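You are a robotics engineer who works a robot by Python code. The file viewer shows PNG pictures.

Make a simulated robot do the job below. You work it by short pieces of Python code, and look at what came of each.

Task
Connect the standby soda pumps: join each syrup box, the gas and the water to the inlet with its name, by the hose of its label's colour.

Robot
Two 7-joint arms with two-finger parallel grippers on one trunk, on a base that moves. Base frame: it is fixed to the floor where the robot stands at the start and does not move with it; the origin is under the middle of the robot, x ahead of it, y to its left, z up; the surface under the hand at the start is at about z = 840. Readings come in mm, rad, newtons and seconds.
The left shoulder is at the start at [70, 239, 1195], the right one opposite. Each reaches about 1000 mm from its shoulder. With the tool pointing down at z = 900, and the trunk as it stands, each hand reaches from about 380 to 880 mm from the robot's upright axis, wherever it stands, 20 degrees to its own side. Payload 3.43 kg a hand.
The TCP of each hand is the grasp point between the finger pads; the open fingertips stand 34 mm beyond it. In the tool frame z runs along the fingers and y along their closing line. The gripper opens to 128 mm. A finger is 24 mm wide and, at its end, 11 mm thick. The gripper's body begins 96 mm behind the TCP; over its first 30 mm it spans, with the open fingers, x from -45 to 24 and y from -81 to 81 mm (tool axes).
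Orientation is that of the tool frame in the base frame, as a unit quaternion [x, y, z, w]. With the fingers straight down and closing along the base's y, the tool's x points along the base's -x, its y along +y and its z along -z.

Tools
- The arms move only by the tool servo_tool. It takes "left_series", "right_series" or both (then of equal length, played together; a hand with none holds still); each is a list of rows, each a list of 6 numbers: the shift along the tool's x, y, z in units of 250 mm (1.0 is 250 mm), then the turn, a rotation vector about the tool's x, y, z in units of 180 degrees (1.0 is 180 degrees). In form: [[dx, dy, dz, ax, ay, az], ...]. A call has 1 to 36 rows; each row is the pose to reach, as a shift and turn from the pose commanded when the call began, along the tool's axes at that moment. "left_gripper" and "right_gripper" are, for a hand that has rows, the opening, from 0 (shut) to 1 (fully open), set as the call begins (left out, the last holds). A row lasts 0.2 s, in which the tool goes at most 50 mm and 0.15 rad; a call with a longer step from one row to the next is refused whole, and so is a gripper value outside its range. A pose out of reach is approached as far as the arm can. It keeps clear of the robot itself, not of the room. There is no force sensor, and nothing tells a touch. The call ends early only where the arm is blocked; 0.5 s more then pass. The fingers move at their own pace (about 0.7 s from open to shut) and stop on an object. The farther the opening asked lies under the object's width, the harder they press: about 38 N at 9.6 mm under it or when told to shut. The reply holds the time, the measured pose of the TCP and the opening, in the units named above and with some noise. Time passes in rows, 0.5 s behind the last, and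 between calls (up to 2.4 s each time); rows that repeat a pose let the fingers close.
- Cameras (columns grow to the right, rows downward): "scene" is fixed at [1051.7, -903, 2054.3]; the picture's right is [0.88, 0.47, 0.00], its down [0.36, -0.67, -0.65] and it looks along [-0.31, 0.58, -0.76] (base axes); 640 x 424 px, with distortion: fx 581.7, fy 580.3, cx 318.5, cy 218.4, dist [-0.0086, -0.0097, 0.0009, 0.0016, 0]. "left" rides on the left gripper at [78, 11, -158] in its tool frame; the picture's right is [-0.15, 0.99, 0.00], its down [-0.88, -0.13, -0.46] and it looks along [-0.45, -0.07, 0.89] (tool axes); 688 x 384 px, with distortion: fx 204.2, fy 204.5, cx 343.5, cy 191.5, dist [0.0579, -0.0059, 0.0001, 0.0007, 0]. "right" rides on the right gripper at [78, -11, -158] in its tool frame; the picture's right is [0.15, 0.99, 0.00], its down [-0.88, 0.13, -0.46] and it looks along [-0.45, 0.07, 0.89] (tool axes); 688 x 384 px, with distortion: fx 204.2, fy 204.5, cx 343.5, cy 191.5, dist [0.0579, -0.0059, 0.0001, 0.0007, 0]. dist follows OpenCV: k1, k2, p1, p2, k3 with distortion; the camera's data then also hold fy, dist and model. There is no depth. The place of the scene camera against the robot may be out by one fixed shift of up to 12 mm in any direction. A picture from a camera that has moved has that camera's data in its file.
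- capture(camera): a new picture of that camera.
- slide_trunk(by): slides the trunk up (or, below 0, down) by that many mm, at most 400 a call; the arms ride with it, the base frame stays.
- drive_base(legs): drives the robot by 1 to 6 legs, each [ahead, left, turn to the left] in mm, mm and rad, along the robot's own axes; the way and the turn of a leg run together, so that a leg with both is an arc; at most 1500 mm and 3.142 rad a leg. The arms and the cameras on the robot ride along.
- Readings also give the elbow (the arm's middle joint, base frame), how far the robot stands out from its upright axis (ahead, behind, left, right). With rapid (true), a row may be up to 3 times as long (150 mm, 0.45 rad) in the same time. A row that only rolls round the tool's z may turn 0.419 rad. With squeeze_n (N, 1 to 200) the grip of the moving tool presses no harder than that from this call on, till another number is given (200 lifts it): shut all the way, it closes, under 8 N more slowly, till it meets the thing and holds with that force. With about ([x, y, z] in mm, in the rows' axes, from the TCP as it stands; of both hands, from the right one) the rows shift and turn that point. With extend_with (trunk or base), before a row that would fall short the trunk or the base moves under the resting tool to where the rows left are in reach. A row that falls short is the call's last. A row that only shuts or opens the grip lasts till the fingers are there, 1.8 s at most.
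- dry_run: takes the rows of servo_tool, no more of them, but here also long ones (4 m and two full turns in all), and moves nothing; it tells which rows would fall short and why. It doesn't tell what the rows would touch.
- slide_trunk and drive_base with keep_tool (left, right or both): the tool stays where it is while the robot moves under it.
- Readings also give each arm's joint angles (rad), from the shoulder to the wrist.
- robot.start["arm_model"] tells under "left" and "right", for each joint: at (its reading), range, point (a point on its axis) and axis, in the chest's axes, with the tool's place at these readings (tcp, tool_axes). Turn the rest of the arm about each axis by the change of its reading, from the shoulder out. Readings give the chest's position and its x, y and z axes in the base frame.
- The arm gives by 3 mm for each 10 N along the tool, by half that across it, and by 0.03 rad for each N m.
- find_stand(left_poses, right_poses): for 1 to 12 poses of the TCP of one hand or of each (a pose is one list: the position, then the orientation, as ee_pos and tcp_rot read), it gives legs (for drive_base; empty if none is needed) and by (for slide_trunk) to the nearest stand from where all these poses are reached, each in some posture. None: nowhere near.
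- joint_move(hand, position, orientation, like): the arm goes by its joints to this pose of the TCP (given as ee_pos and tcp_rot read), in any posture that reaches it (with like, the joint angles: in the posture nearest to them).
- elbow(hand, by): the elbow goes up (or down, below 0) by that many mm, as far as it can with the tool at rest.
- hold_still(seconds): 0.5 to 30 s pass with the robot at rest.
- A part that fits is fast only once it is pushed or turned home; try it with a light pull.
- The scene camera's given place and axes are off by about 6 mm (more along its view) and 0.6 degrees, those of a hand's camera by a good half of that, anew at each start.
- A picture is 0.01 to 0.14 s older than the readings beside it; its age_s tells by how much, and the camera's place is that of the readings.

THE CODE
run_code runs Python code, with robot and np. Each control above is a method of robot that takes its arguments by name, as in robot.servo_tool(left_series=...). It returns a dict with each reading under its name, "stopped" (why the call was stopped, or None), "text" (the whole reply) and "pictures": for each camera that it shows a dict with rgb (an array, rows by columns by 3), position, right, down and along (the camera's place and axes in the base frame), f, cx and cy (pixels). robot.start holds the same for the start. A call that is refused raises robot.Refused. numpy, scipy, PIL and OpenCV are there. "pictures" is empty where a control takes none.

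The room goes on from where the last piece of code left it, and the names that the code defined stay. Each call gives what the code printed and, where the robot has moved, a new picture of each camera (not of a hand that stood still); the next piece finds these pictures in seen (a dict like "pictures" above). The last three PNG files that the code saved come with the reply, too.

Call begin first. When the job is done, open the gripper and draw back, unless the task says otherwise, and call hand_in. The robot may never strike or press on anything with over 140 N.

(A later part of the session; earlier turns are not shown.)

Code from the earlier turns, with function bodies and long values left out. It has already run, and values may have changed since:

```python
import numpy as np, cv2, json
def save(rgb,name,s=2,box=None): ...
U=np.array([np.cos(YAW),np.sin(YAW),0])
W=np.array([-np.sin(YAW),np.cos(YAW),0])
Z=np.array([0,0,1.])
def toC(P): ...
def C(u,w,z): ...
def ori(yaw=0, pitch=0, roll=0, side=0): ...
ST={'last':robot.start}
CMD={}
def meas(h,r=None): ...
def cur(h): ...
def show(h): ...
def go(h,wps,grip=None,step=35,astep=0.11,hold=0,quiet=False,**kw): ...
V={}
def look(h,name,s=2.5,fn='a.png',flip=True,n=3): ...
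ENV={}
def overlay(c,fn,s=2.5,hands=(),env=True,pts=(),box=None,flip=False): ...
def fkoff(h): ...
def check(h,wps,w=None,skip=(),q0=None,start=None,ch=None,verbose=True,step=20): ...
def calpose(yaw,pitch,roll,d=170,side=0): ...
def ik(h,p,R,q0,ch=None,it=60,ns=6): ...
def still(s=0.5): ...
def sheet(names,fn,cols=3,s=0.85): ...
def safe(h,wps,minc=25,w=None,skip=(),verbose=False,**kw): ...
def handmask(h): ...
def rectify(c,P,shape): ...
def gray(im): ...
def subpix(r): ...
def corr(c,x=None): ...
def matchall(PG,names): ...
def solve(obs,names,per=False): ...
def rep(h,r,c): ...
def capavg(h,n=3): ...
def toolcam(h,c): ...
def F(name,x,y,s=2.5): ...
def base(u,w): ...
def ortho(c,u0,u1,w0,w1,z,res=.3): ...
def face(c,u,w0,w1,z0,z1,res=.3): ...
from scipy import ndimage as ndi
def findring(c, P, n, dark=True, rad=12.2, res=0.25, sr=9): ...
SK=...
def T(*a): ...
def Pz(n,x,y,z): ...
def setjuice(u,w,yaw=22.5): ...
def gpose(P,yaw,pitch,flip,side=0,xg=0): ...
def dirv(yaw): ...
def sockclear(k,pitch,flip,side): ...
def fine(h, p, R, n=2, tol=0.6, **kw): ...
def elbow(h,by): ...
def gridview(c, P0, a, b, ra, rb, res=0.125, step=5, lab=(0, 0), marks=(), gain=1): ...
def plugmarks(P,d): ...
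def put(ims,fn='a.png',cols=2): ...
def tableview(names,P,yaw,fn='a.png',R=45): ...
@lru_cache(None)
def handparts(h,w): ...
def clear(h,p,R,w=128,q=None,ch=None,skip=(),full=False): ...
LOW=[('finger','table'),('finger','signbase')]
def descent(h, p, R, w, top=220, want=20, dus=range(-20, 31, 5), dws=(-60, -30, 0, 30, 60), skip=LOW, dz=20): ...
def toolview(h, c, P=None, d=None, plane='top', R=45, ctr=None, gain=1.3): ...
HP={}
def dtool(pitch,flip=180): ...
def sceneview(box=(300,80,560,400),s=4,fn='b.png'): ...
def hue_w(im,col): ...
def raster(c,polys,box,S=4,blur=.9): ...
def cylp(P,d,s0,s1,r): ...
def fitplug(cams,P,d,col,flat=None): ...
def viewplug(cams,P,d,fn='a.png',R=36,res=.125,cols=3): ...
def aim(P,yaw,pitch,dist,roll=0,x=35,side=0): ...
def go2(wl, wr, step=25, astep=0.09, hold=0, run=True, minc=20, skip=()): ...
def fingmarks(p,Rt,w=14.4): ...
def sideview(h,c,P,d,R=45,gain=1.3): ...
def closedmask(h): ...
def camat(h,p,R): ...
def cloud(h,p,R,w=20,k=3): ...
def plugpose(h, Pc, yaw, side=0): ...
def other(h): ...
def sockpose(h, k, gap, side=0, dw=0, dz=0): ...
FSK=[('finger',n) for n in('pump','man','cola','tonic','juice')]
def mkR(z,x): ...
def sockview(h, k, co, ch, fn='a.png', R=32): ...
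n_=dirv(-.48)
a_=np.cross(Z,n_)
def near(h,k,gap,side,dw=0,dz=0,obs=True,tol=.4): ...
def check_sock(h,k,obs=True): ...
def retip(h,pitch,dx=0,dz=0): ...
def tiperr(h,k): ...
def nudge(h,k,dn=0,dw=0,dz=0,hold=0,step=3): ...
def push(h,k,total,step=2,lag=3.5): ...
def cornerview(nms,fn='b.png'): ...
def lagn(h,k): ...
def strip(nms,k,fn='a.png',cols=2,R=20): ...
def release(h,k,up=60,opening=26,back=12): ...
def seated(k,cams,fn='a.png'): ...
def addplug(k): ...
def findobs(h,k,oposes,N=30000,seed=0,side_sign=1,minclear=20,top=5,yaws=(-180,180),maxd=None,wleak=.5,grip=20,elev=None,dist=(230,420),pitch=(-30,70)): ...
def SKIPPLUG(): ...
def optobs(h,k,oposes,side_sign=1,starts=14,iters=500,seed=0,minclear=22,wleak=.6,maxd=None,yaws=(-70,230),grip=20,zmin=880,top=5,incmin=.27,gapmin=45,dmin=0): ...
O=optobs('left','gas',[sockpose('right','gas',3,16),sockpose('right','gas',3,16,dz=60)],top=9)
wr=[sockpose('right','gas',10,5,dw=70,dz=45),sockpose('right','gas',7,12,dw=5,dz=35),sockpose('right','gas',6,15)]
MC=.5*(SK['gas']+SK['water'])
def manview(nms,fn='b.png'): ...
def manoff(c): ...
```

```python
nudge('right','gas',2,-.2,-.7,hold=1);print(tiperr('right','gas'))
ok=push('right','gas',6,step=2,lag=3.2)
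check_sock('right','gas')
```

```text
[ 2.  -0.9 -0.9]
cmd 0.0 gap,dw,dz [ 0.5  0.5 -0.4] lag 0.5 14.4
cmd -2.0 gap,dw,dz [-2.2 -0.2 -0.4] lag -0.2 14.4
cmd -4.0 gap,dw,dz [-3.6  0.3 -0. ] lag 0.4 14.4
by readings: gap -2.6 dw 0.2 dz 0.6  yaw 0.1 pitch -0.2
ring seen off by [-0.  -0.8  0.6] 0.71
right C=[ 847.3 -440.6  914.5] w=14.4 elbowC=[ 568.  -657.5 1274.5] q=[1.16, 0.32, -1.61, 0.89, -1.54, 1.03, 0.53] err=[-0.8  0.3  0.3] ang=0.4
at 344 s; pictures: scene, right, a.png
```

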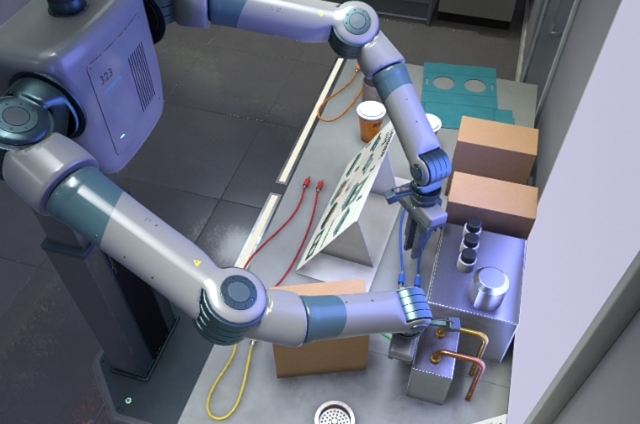

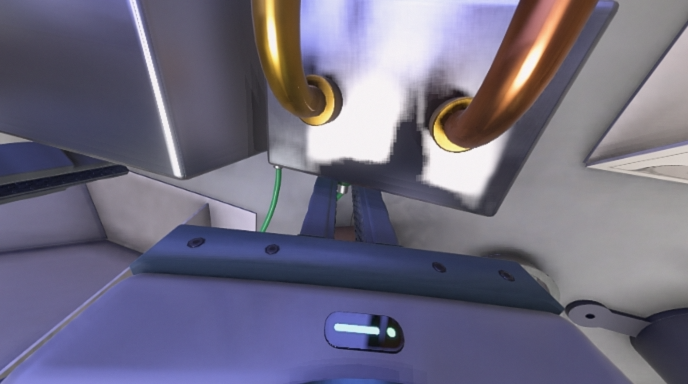

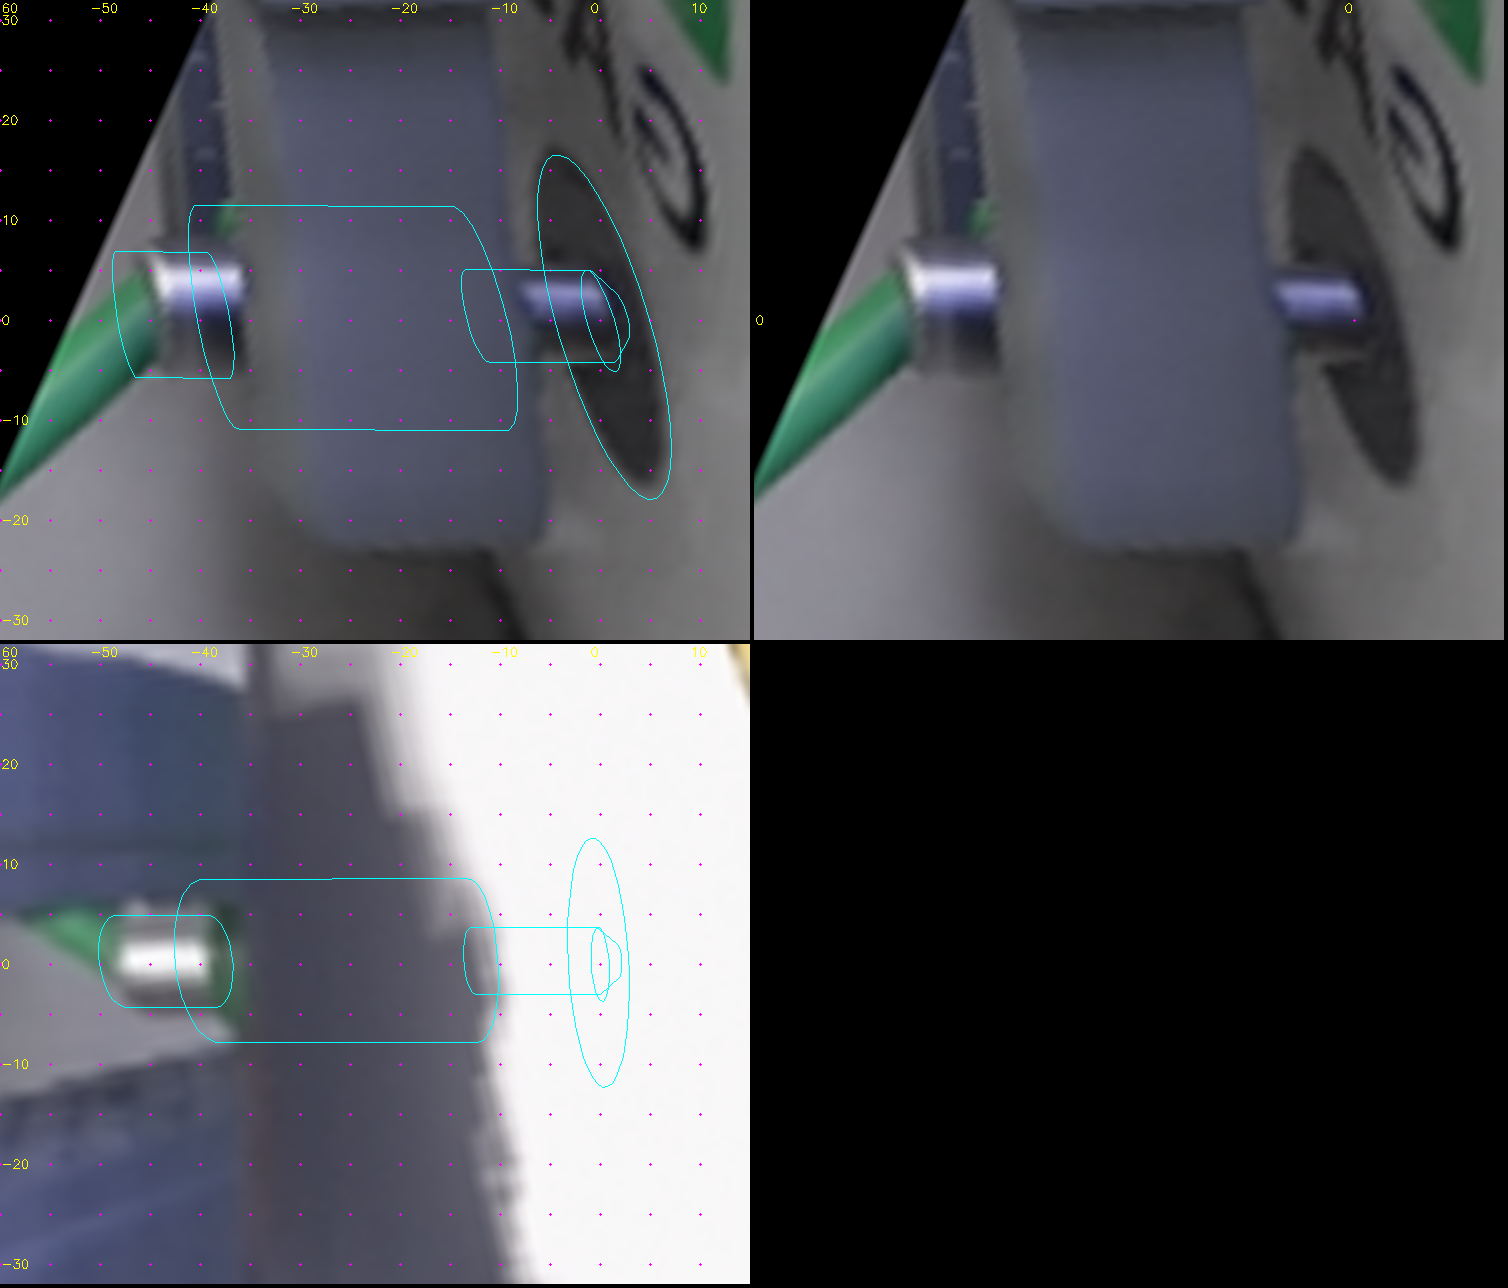

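```python
def home(h,k,maxlag=5.5,step=1.5,maxrun=20):
    s=0
    while s<maxrun:
        nudge(h,k,step);s+=step;lg=lagn(h,k);print('gap,dw,dz',tiperr(h,k),'lag %.1f'%lg)
        if lg>maxlag: break
def pulltest(h,k,obs=True):
    nudge(h,k,-lagn(h,k)+.3,hold=1);g0=tiperr(h,k)[0]
    if obs: look(other(h),'p0',fn=None)
    nudge(h,k,-2.8,hold=2);print('pull: moved %.1f lag %.1f'%(tiperr(h,k)[0]-g0,lagn(h,k)))
    if obs: look(other(h),'p1',fn=None)
    nudge(h,k,3.3,hold=1);print('back',tiperr(h,k),lagn(h,k))
    if obs: strip(['p0','p1'],k,'b.png')
home('right','gas');pulltest('right','gas')
```

```text
gap,dw,dz [-5.8 -1.1  0.2] lag 0.1
gap,dw,dz [-6.1 -1.1  0.3] lag 1.2
gap,dw,dz [-7.1 -0.4  0.6] lag 1.7
gap,dw,dz [-7.3 -0.4  0.6] lag 3.0
gap,dw,dz [-7.5 -0.1  1.1] lag 4.1
gap,dw,dz [-8.8  0.4 -0.8] lag 4.3
gap,dw,dz [-11.2   0.4   0.5] lag 3.5
gap,dw,dz [-12.7  -0.5   0.9] lag 3.5
gap,dw,dz [-12.8  -0.5   0.9] lag 4.9
gap,dw,dz [-12.7  -0.5   0.9] lag 6.4
pull: moved 0.0 lag -2.1
back [-12.8  -0.6   1. ] 1.0945677938336777
at 352 s; pictures: scene, right, b.png
```

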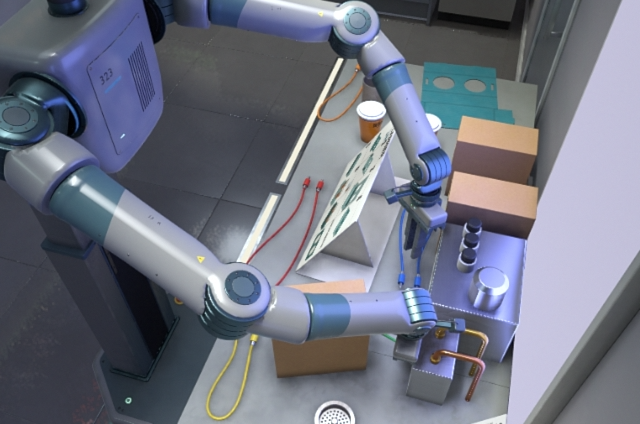

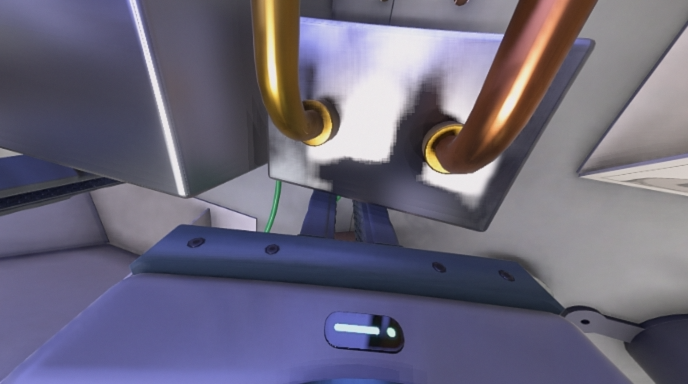

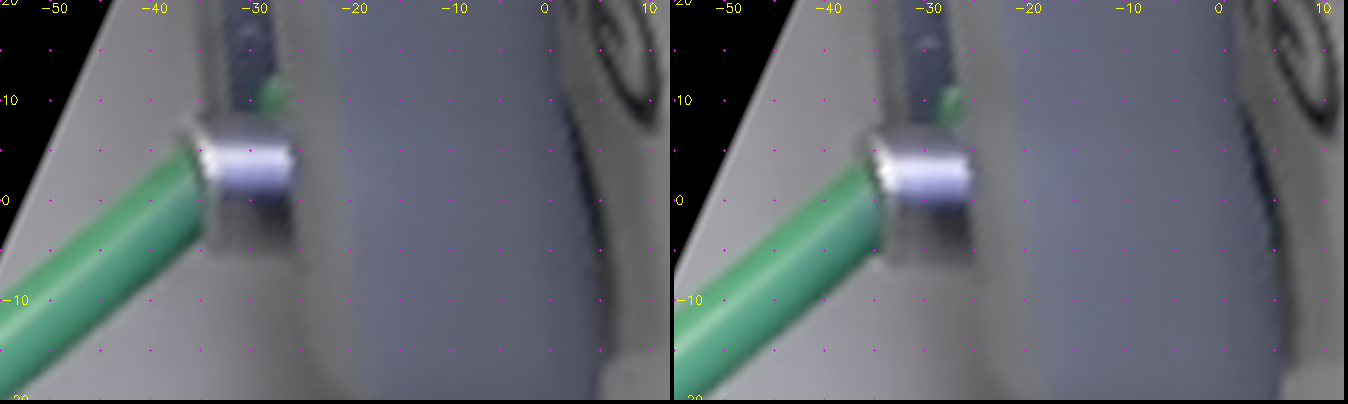

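```python
release('right','gas',up=60,back=6);addplug('gas')
CMD.pop('right');safe('right',(C(815,-450,1120),ori(0,8,180,5)),minc=8,skip=SKIPPLUG());still()
seated('gas',[look('left','s1',fn='b.png',flip=False),look('right','s2',fn='c.png',flip=False)])
```

```text
right C=[ 847.9 -455.8  973.3] w=26.3 elbowC=[ 569.9 -695.5 1307.9] q=[1.24, 0.41, -1.61, 1.05, -1.54, 1.09, 0.61] err=[0.6 0.6 1.2] ang=0.4
right C=[ 814.4 -449.5 1116.3] w=26.3 elbowC=[ 573.1 -733.6 1404.9] q=[1.48, 0.51, -1.67, 1.52, -1.73, 1.27, 1.05] err=[-0.6  0.5 -3.7] ang=0.3
view off the face by 21 deg
view off the face by 1 deg
at 358 s; pictures: scene, right, b.png, c.png, a.png
```

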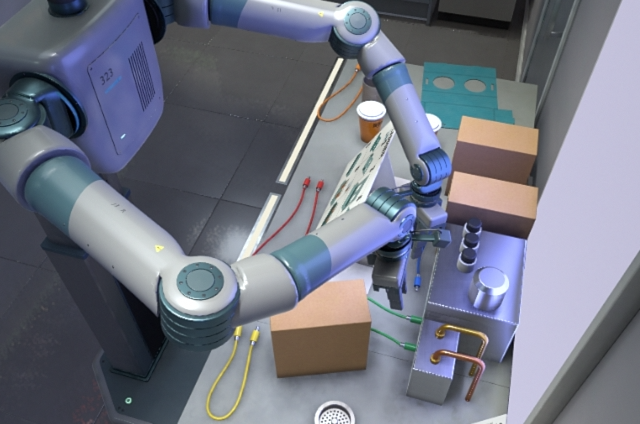

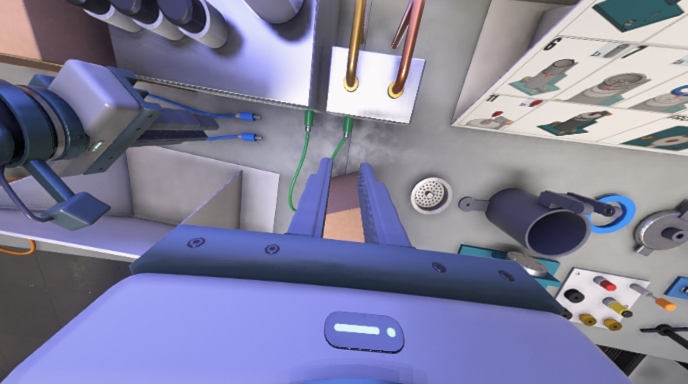

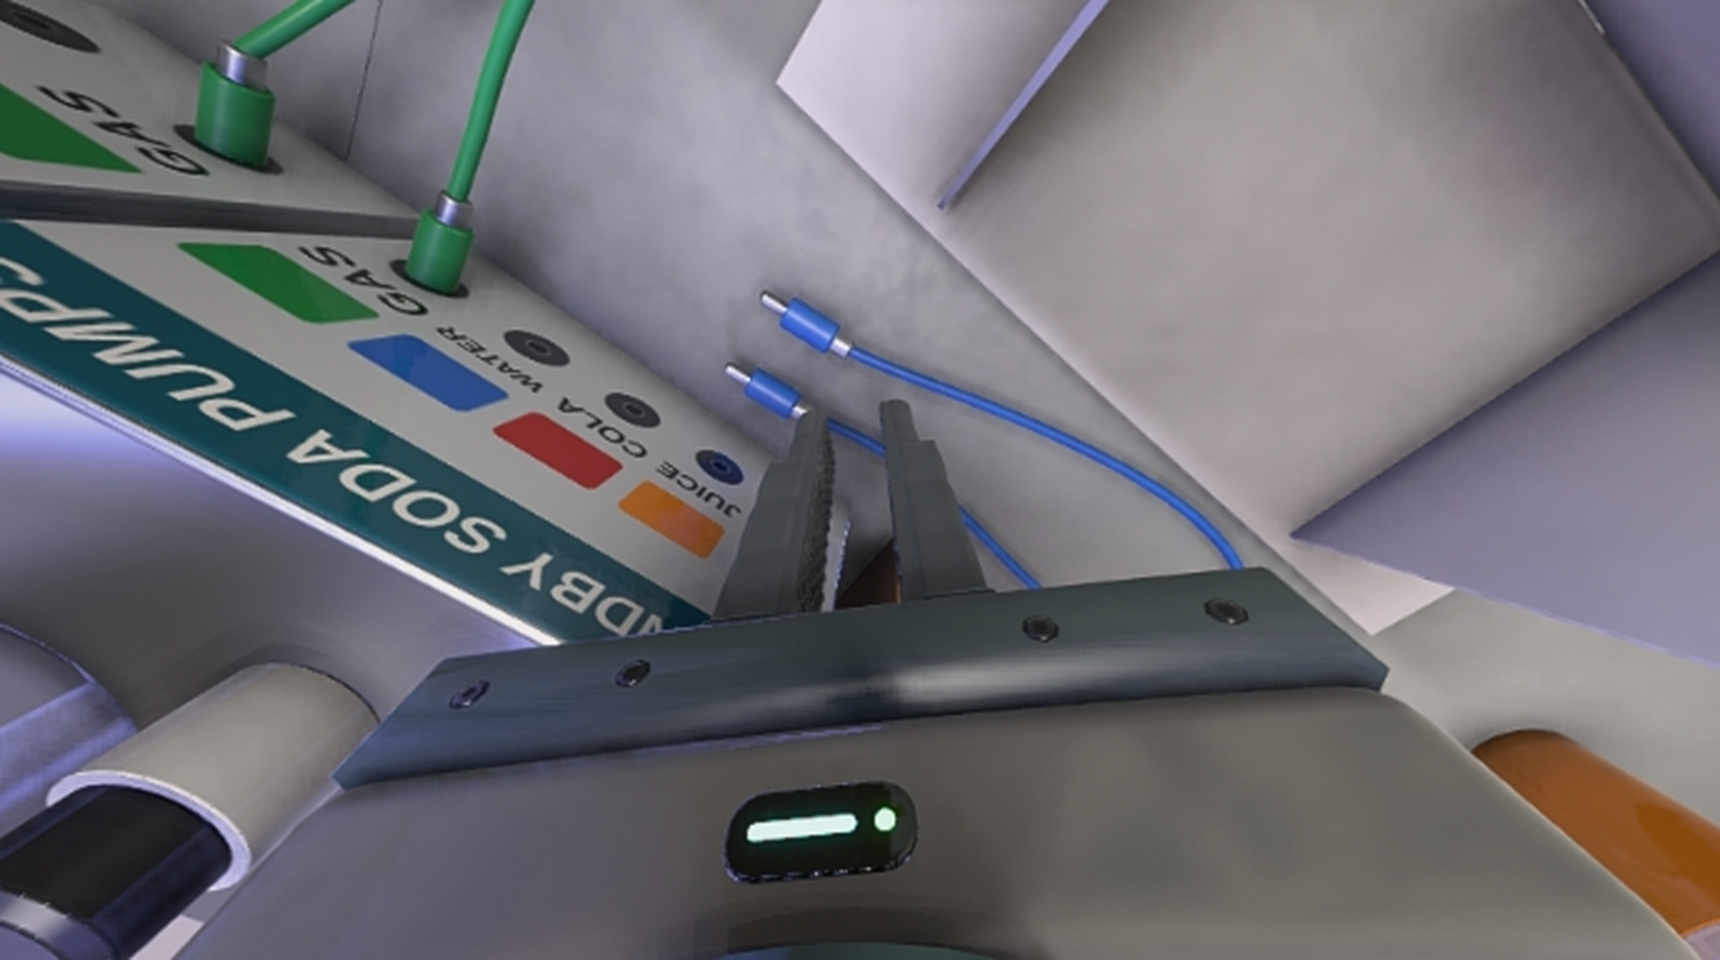

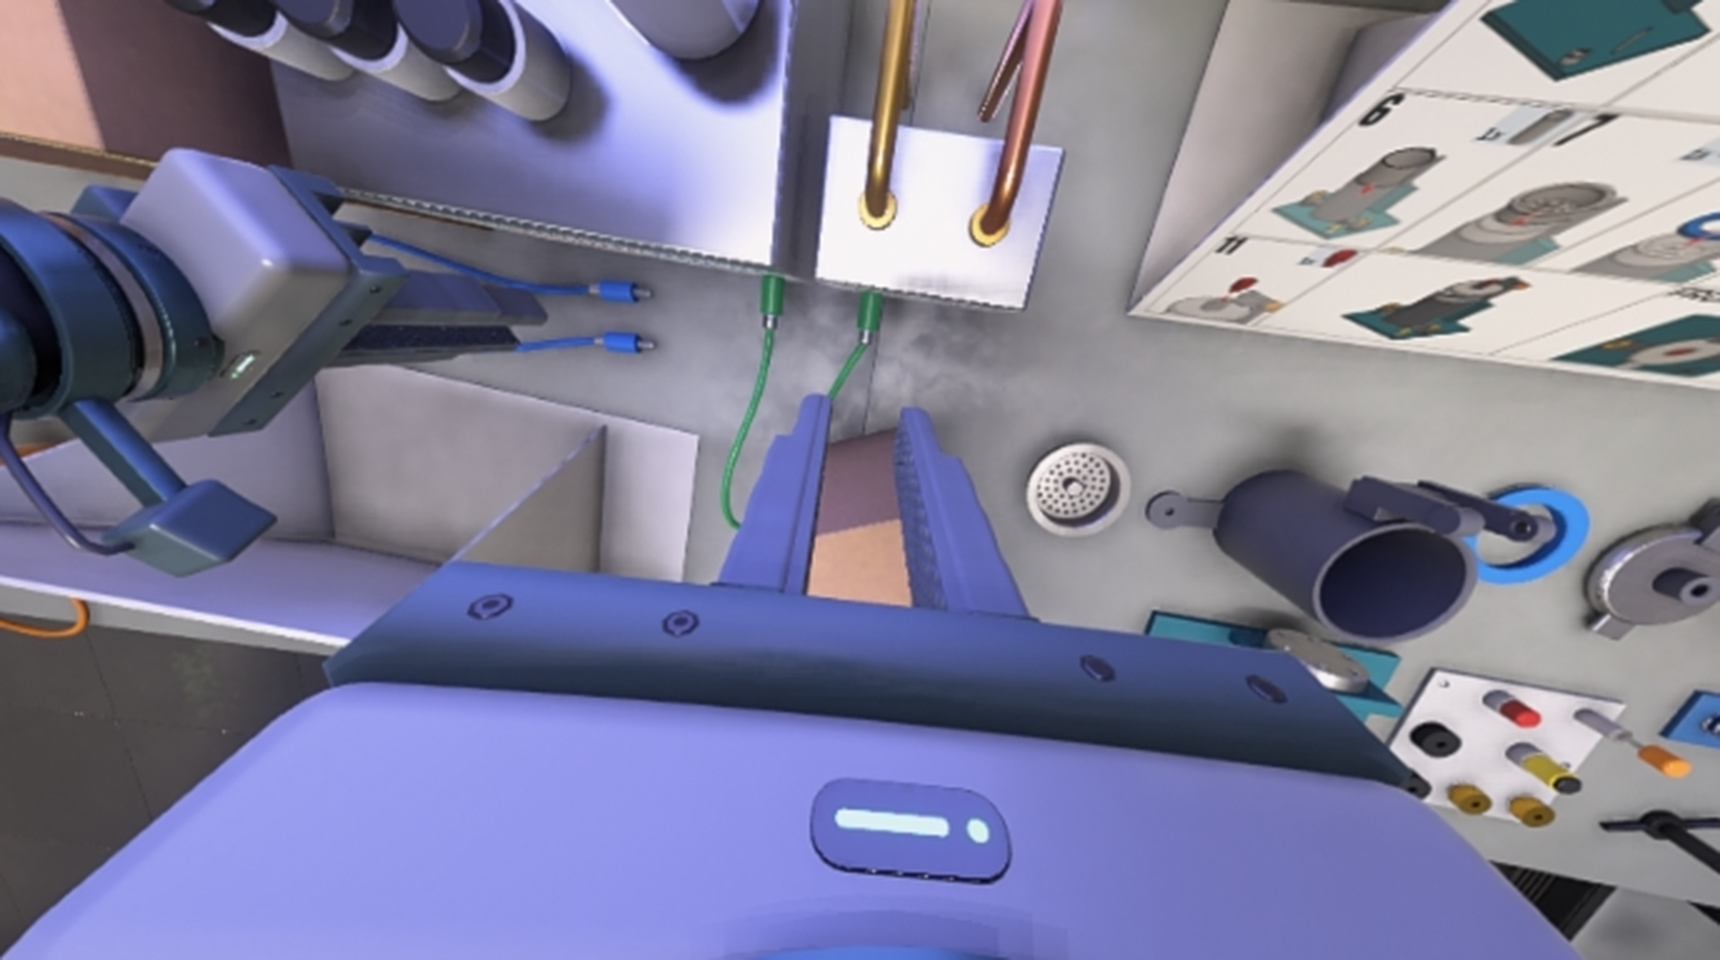

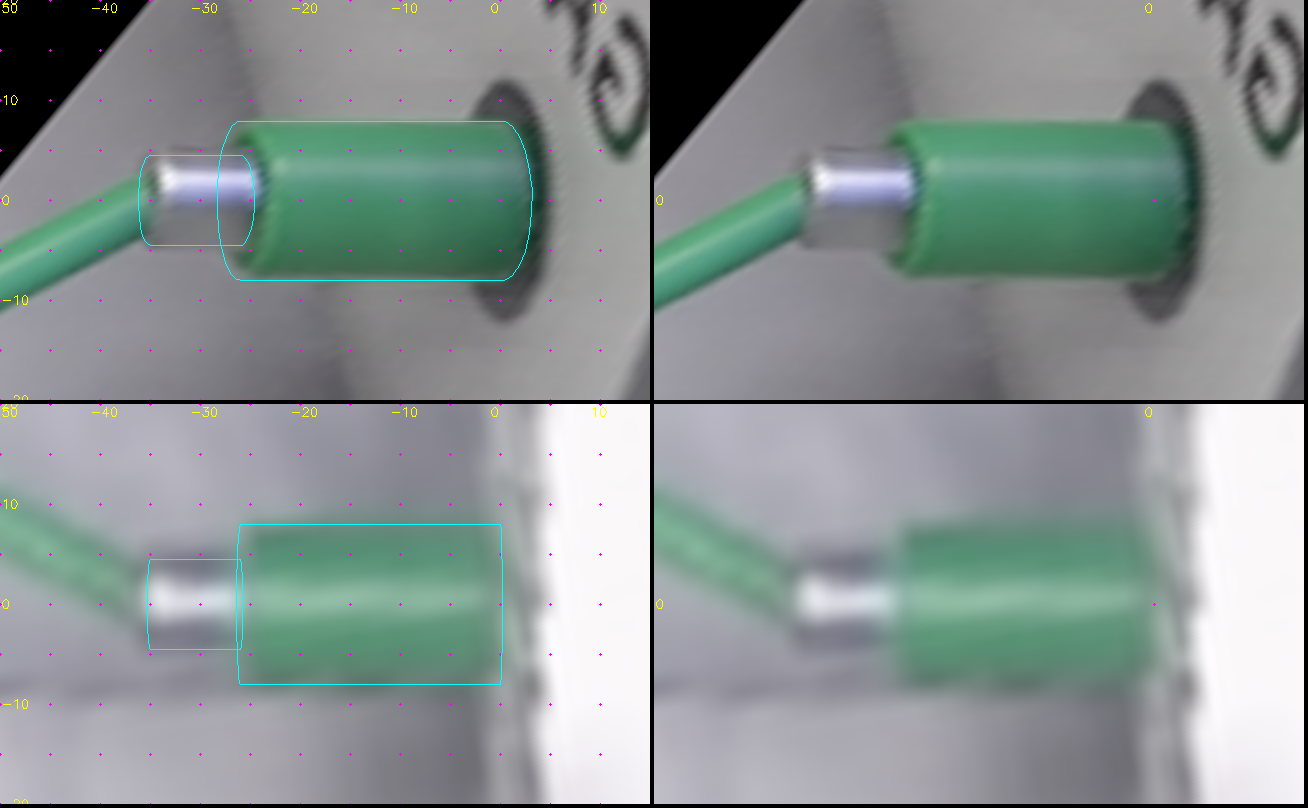

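```python
PA,dA=fitplug([V['s1'],V['r4'],V['r6']],C(807.5,-229,848),dirv(-88),'blue',flat=True)
def yawof(d): return float(np.degrees(np.arctan2(d@W,d@U)))
print(toC(PA),yawof(dA));tableview(['s1','r4','r6','s2'],PA,yawof(dA),R=35)
CMD.clear();p,R=meas('left')
safe('left',[(np.r_[p[:2],1230],R),(C(760,0,1300),ori(130,5,180)),(C(680,100,1350),ori(60,10,180))],minc=15)
for pit in(2,5):
  for s in(0,3,5): print(pit,s,clear('right',*gpose(PA,yawof(dA),pit,180,s,xg=2.5),26,skip=LOW,full=True)[:2])
HP['right']=[np.array([2.5,0,28.]),dtool(3)]
for s in(10,20,30): print(s,[clear('right',*sockpose('right','water',g,s),16,skip=FSK+SKIPPLUG()) for g in(6,-15)])
```

```text
[ 805.4 -229.8  848. ] -84.74289490666483
left C=[ 679.3   99.4 1346.2] w=20.8 elbowC=[ 393.1  275.  1564. ] q=[2.12, 1.04, -1.93, 1.88, 1.69, -1.64, -1.32] err=[-0.7 -0.6 -3.8] ang=0.2
2 0 [(3.4, 'body', 'pump'), (36.6, 'flange', 'pump')]
2 3 [(10.1, 'body', 'pump'), (37.0, 'body', 'supR')]
2 5 [(14.6, 'body', 'pump'), (31.7, 'wrist', 'sign')]
5 0 [(4.1, 'body', 'pump'), (37.3, 'flange', 'pump')]
5 3 [(10.8, 'body', 'pump'), (36.8, 'body', 'supR')]
5 5 [(15.3, 'body', 'pump'), (29.4, 'wrist', 'sign')]
10 [(7.9, 'body', 'juice'), (26.5, 'body', 'pipes2')]
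20 [(23.2, 'body', 'juice'), (26.7, 'body', 'pipes2')]
30 [(31.2, 'body', 'juice'), (28.1, 'body', 'pipes2')]
at 367 s; pictures: scene, left, a.png
```

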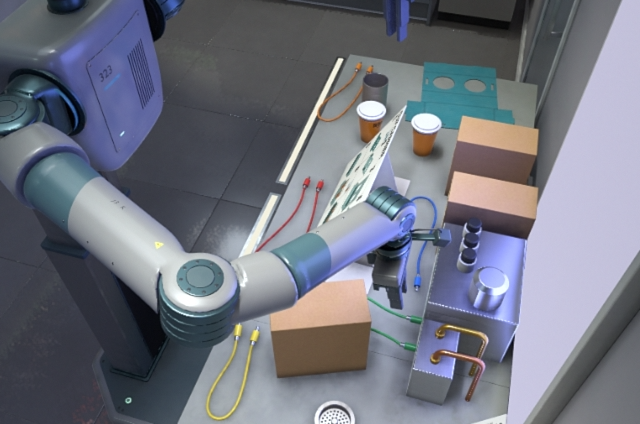

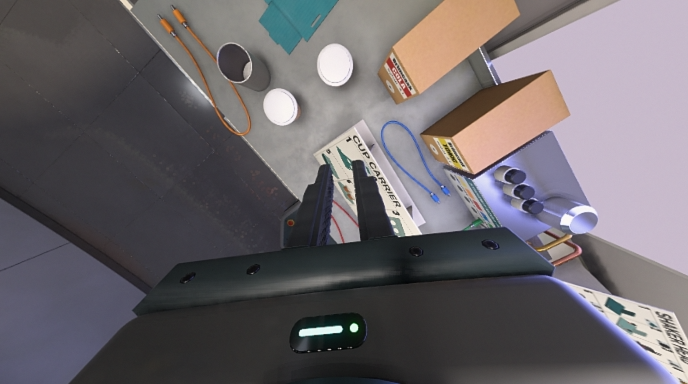

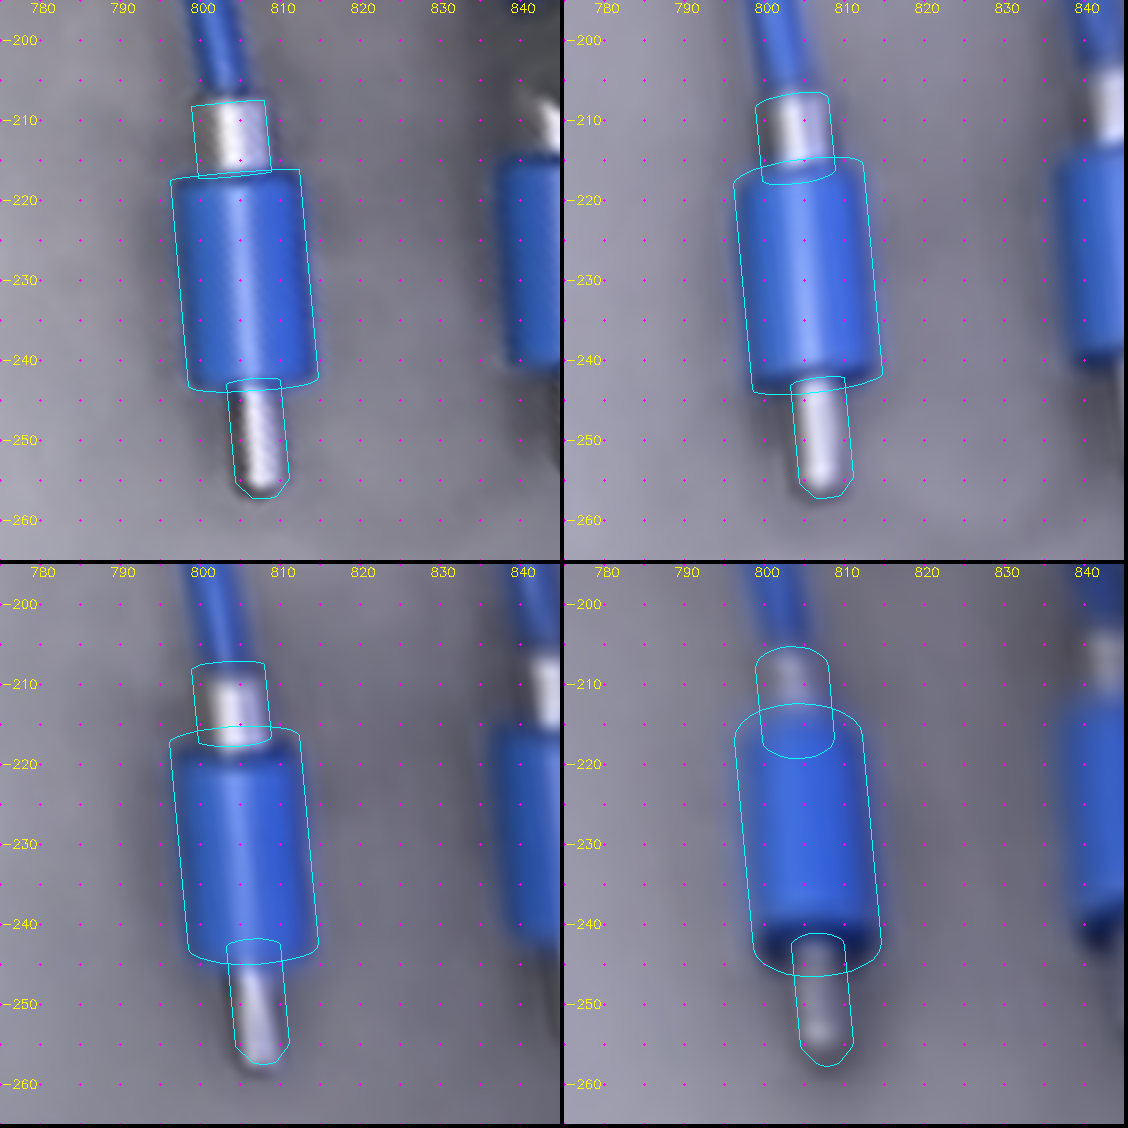

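```python
def pick(h,col,PA,yaw,pitch,side=0,xg=3.0,opening=26,pre=(),minc=9,want=18,top=220,flip=180,dus=range(-20,31,5),dws=(-60,-30,0,30,60),skip=()):
    sk=LOW+list(skip);xg=xg if flip==180 else -xg
    g=gpose(PA,yaw,pitch,flip,side,xg)
    wp=descent(h,*g,opening,want=want,top=top,dus=dus,dws=dws,skip=sk);wp=wp[:-2]+[(g[0]+25*Z,g[1])]
    CMD.pop(h,None)
    if not safe(h,list(pre)+wp[:1],minc=20,grip=opening/128,w=opening): return None
    CMD.pop(h,None)
    if not safe(h,wp[1:],minc=minc,skip=sk,step=20,w=opening): return None
    fine(h,*wp[-1],n=1);still();c=look(h,'pk',fn=None)
    P2,d2=fitplug([c],PA,dirv(yaw),col,flat=True);print('refit',toC(P2-PA),yawof(d2)-yaw)
    if np.linalg.norm(P2-PA)>4: tableview(['pk'],P2,yawof(d2));print('stopped: refit is far off');return None
    g=gpose(P2+(c['read'][0]-c['tcp'][0])*[1,1,0],yaw,pitch,flip,side,xg)
    CMD.pop(h,None);go(h,g,step=10,hold=1)
    go(h,g,grip=0,hold=3);still();c=look(h,'pk2',fn=None);p,R=c['tcp']
    HP[h]=[R.T@(P2-p)*[1,0,1],dtool(pitch,flip)];print(HP[h])
    put([toolview(h,c,*HP[h]),gridview(V['pk'],P2,U,W,(-35,35),(-45,45),marks=plugmarks(P2,d2))])
    return wp
CMD.clear()
wp=pick('right','blue',PA,-85.3,3,4,pre=[(C(800,-400,1200),ori(-40,5,180))],skip=SKIPPLUG())
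```

```text
right C=[ 797.  -226.1 1099.3] w=26.3 elbowC=[ 609.6 -508.2 1389.6] q=[1.45, -0.03, -1.69, 1.1, -1.71, 1.42, 2.66] err=[-1.  -0.7  2.6] ang=0.3
right C=[ 804.1 -227.9  902.4] w=26.3 elbowC=[ 558.2 -434.4 1273.7] q=[1.16, -0.21, -1.78, 0.6, -1.81, 1.17, 2.41] err=[ 1.  -2.5  0.7] ang=0.3
refit [-0.3 -0.8  0. ] 1.0352351298929818
right C=[ 802.  -226.1  877.7] w=26.3 elbowC=[ 543.1 -410.8 1261.2] q=[1.11, -0.27, -1.78, 0.43, -1.8, 1.11, 2.31] err=[-1.1  0.4  1. ] ang=0.2
right C=[ 801.6 -226.   877.8] w=14.6 elbowC=[ 543.1 -410.8 1261.2] q=[1.11, -0.27, -1.78, 0.42, -1.79, 1.11, 2.31] err=[-1.5  0.5  1.1] ang=0.3
[array([ 3.1, -0. , 30.6]), array([1. , 0. , 0.1])]
at 379 s; pictures: scene, right, a.png
```

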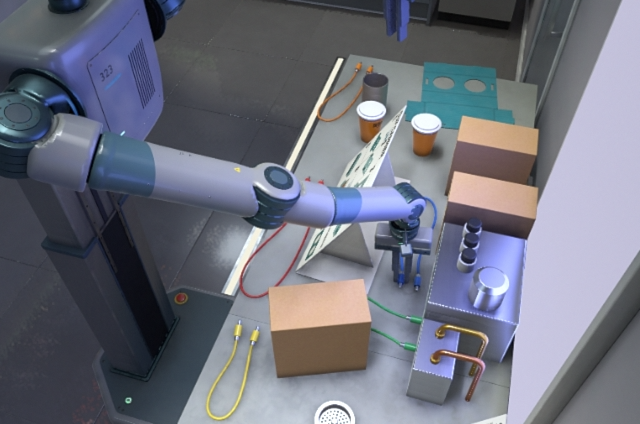

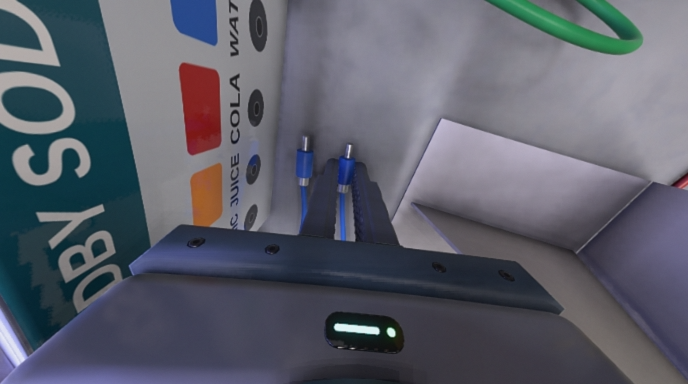

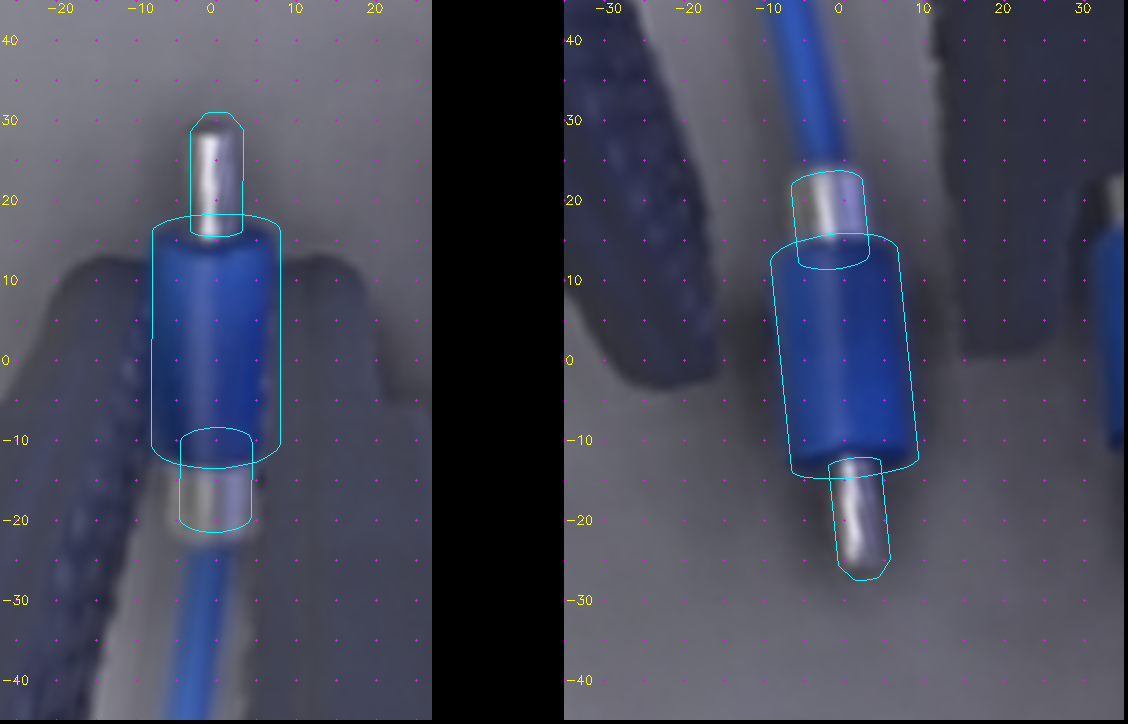

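```python
import inspect
print([ (np.round(toC(p),1)) for p,R in wp])
print(HP)
print(ENV.keys() if hasattr(ENV,'keys') else ENV)
sceneview()
```

```text
[array([ 798.1, -225.4, 1096.7]), array([ 798.1, -225.4, 1076.7]), array([ 798.1, -225.4, 1056.7]), array([ 798.1, -225.4, 1036.7]), array([ 798.1, -225.4, 1016.7]), array([ 798.1, -225.4,  996.7]), array([ 798.1, -225.4,  976.7]), array([ 798.1, -225.4,  956.7]), array([ 798.1, -225.4,  936.7]), array([ 798.1, -225.4,  916.7]), array([ 803.1, -225.4,  901.7])]
{'left': [array([ 1.1,  0. , 29.3]), array([1. , 0. , 0.1])], 'right': [array([ 3.1, -0. , 30.6]), array([1. , 0. , 0.1])]}
dict_keys(['table', 'wall', 'cola', 'tonic', 'pump', 'heads', 'man', 'pipes', 'juice', 'sign', 'signbase', 'supR', 'supL', 'cup1', 'cup2', 'can', 'strainer', 'shaker', 'sign2', 'dome', 'pipes2', 'plate', 'plate2', 'supR2', 'supL2', 'plug_iG', 'plug_gas'])
at 379 s; pictures: b.png
```

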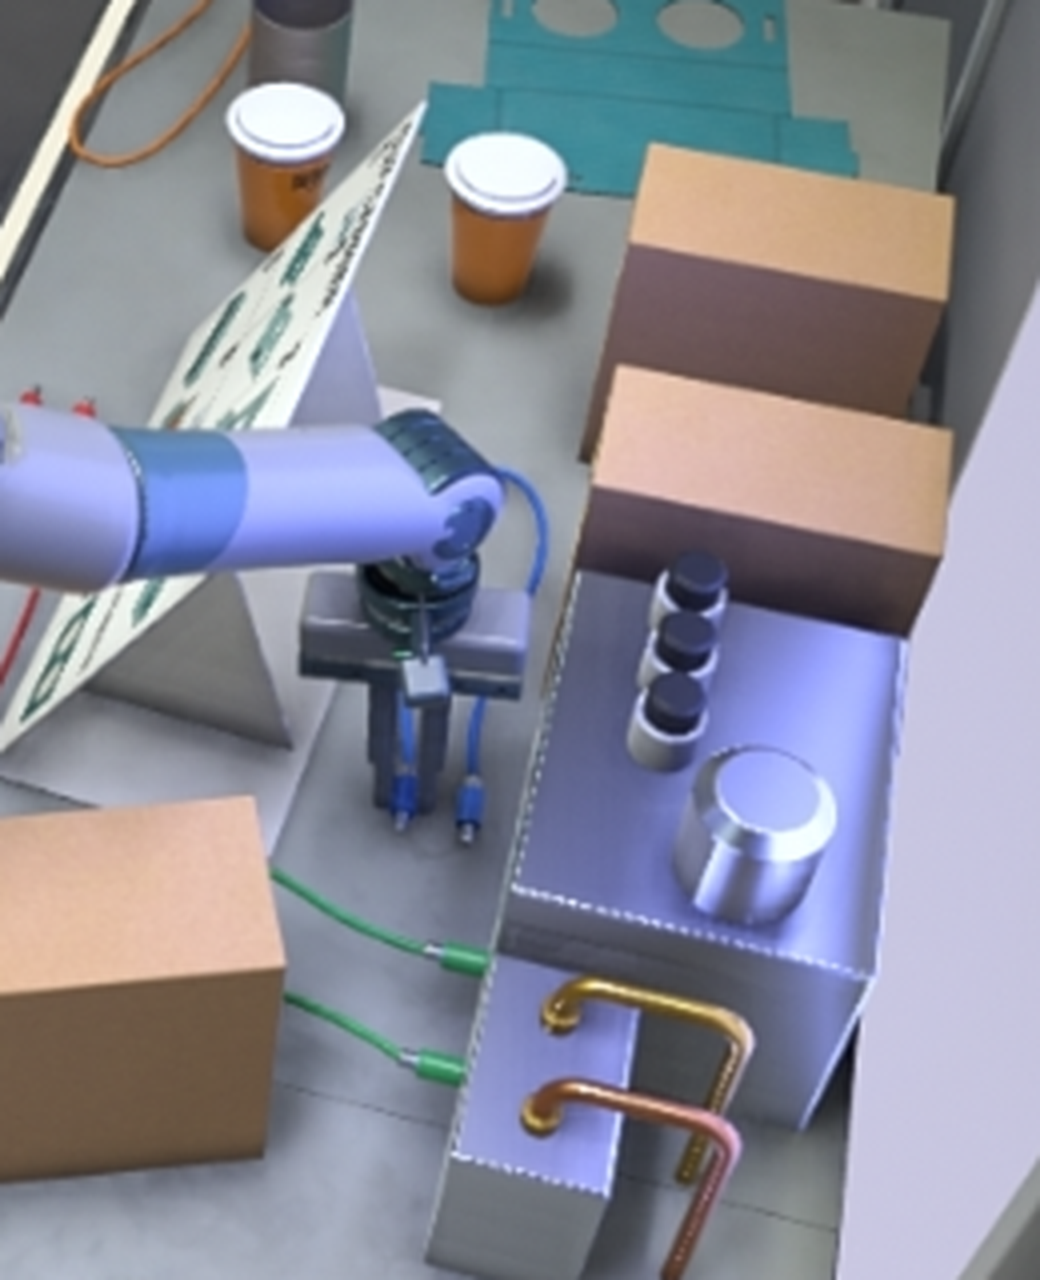

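```python
still();show('left');show('right');print(ST['last']['chest position'])
CMD.pop('right',None)
up=wp[::-1]
ok=safe('right',up[1:4],minc=7,skip=LOW,step=15)
c=look('right','r1',fn=None);put([toolview('right',c,*HP['right'])],'c.png')
if ok:
    p,R=up[-1]
    safe('right',up[4:]+[(p+130*Z,R)],minc=12,skip=LOW,step=25)
look('right','r2');sceneview((250,0,600,400),3);
```

```text
left C=[ 679.1   99.7 1346.4] w=20.8 elbowC=[ 395.5  275.5 1564.1] q=[2.12, 1.04, -1.94, 1.88, 1.7, -1.64, -1.32]
right C=[ 801.6 -226.1  877.8] w=14.6 elbowC=[ 543.1 -410.8 1261.2] q=[1.11, -0.27, -1.78, 0.42, -1.79, 1.11, 2.31] err=[-1.6  0.4  1.1] ang=0.3
[179.0, -286.2, 1447.3]
right C=[ 796.9 -223.5  955.8] w=14.6 elbowC=[ 578.1 -467.  1305.5] q=[1.25, -0.13, -1.78, 0.82, -1.8, 1.24, 2.54] err=[-1.1  1.9 -0.9] ang=0.2
right C=[ 799.8 -224.  1225.5] w=14.6 elbowC=[ 612.9 -512.  1466.2] q=[1.61, -0.02, -1.6, 1.14, -1.61, 1.57, 2.66] err=[ 1.7  1.4 -1.2] ang=0.2
at 386 s; pictures: scene, right, c.png, a.png, b.png
```

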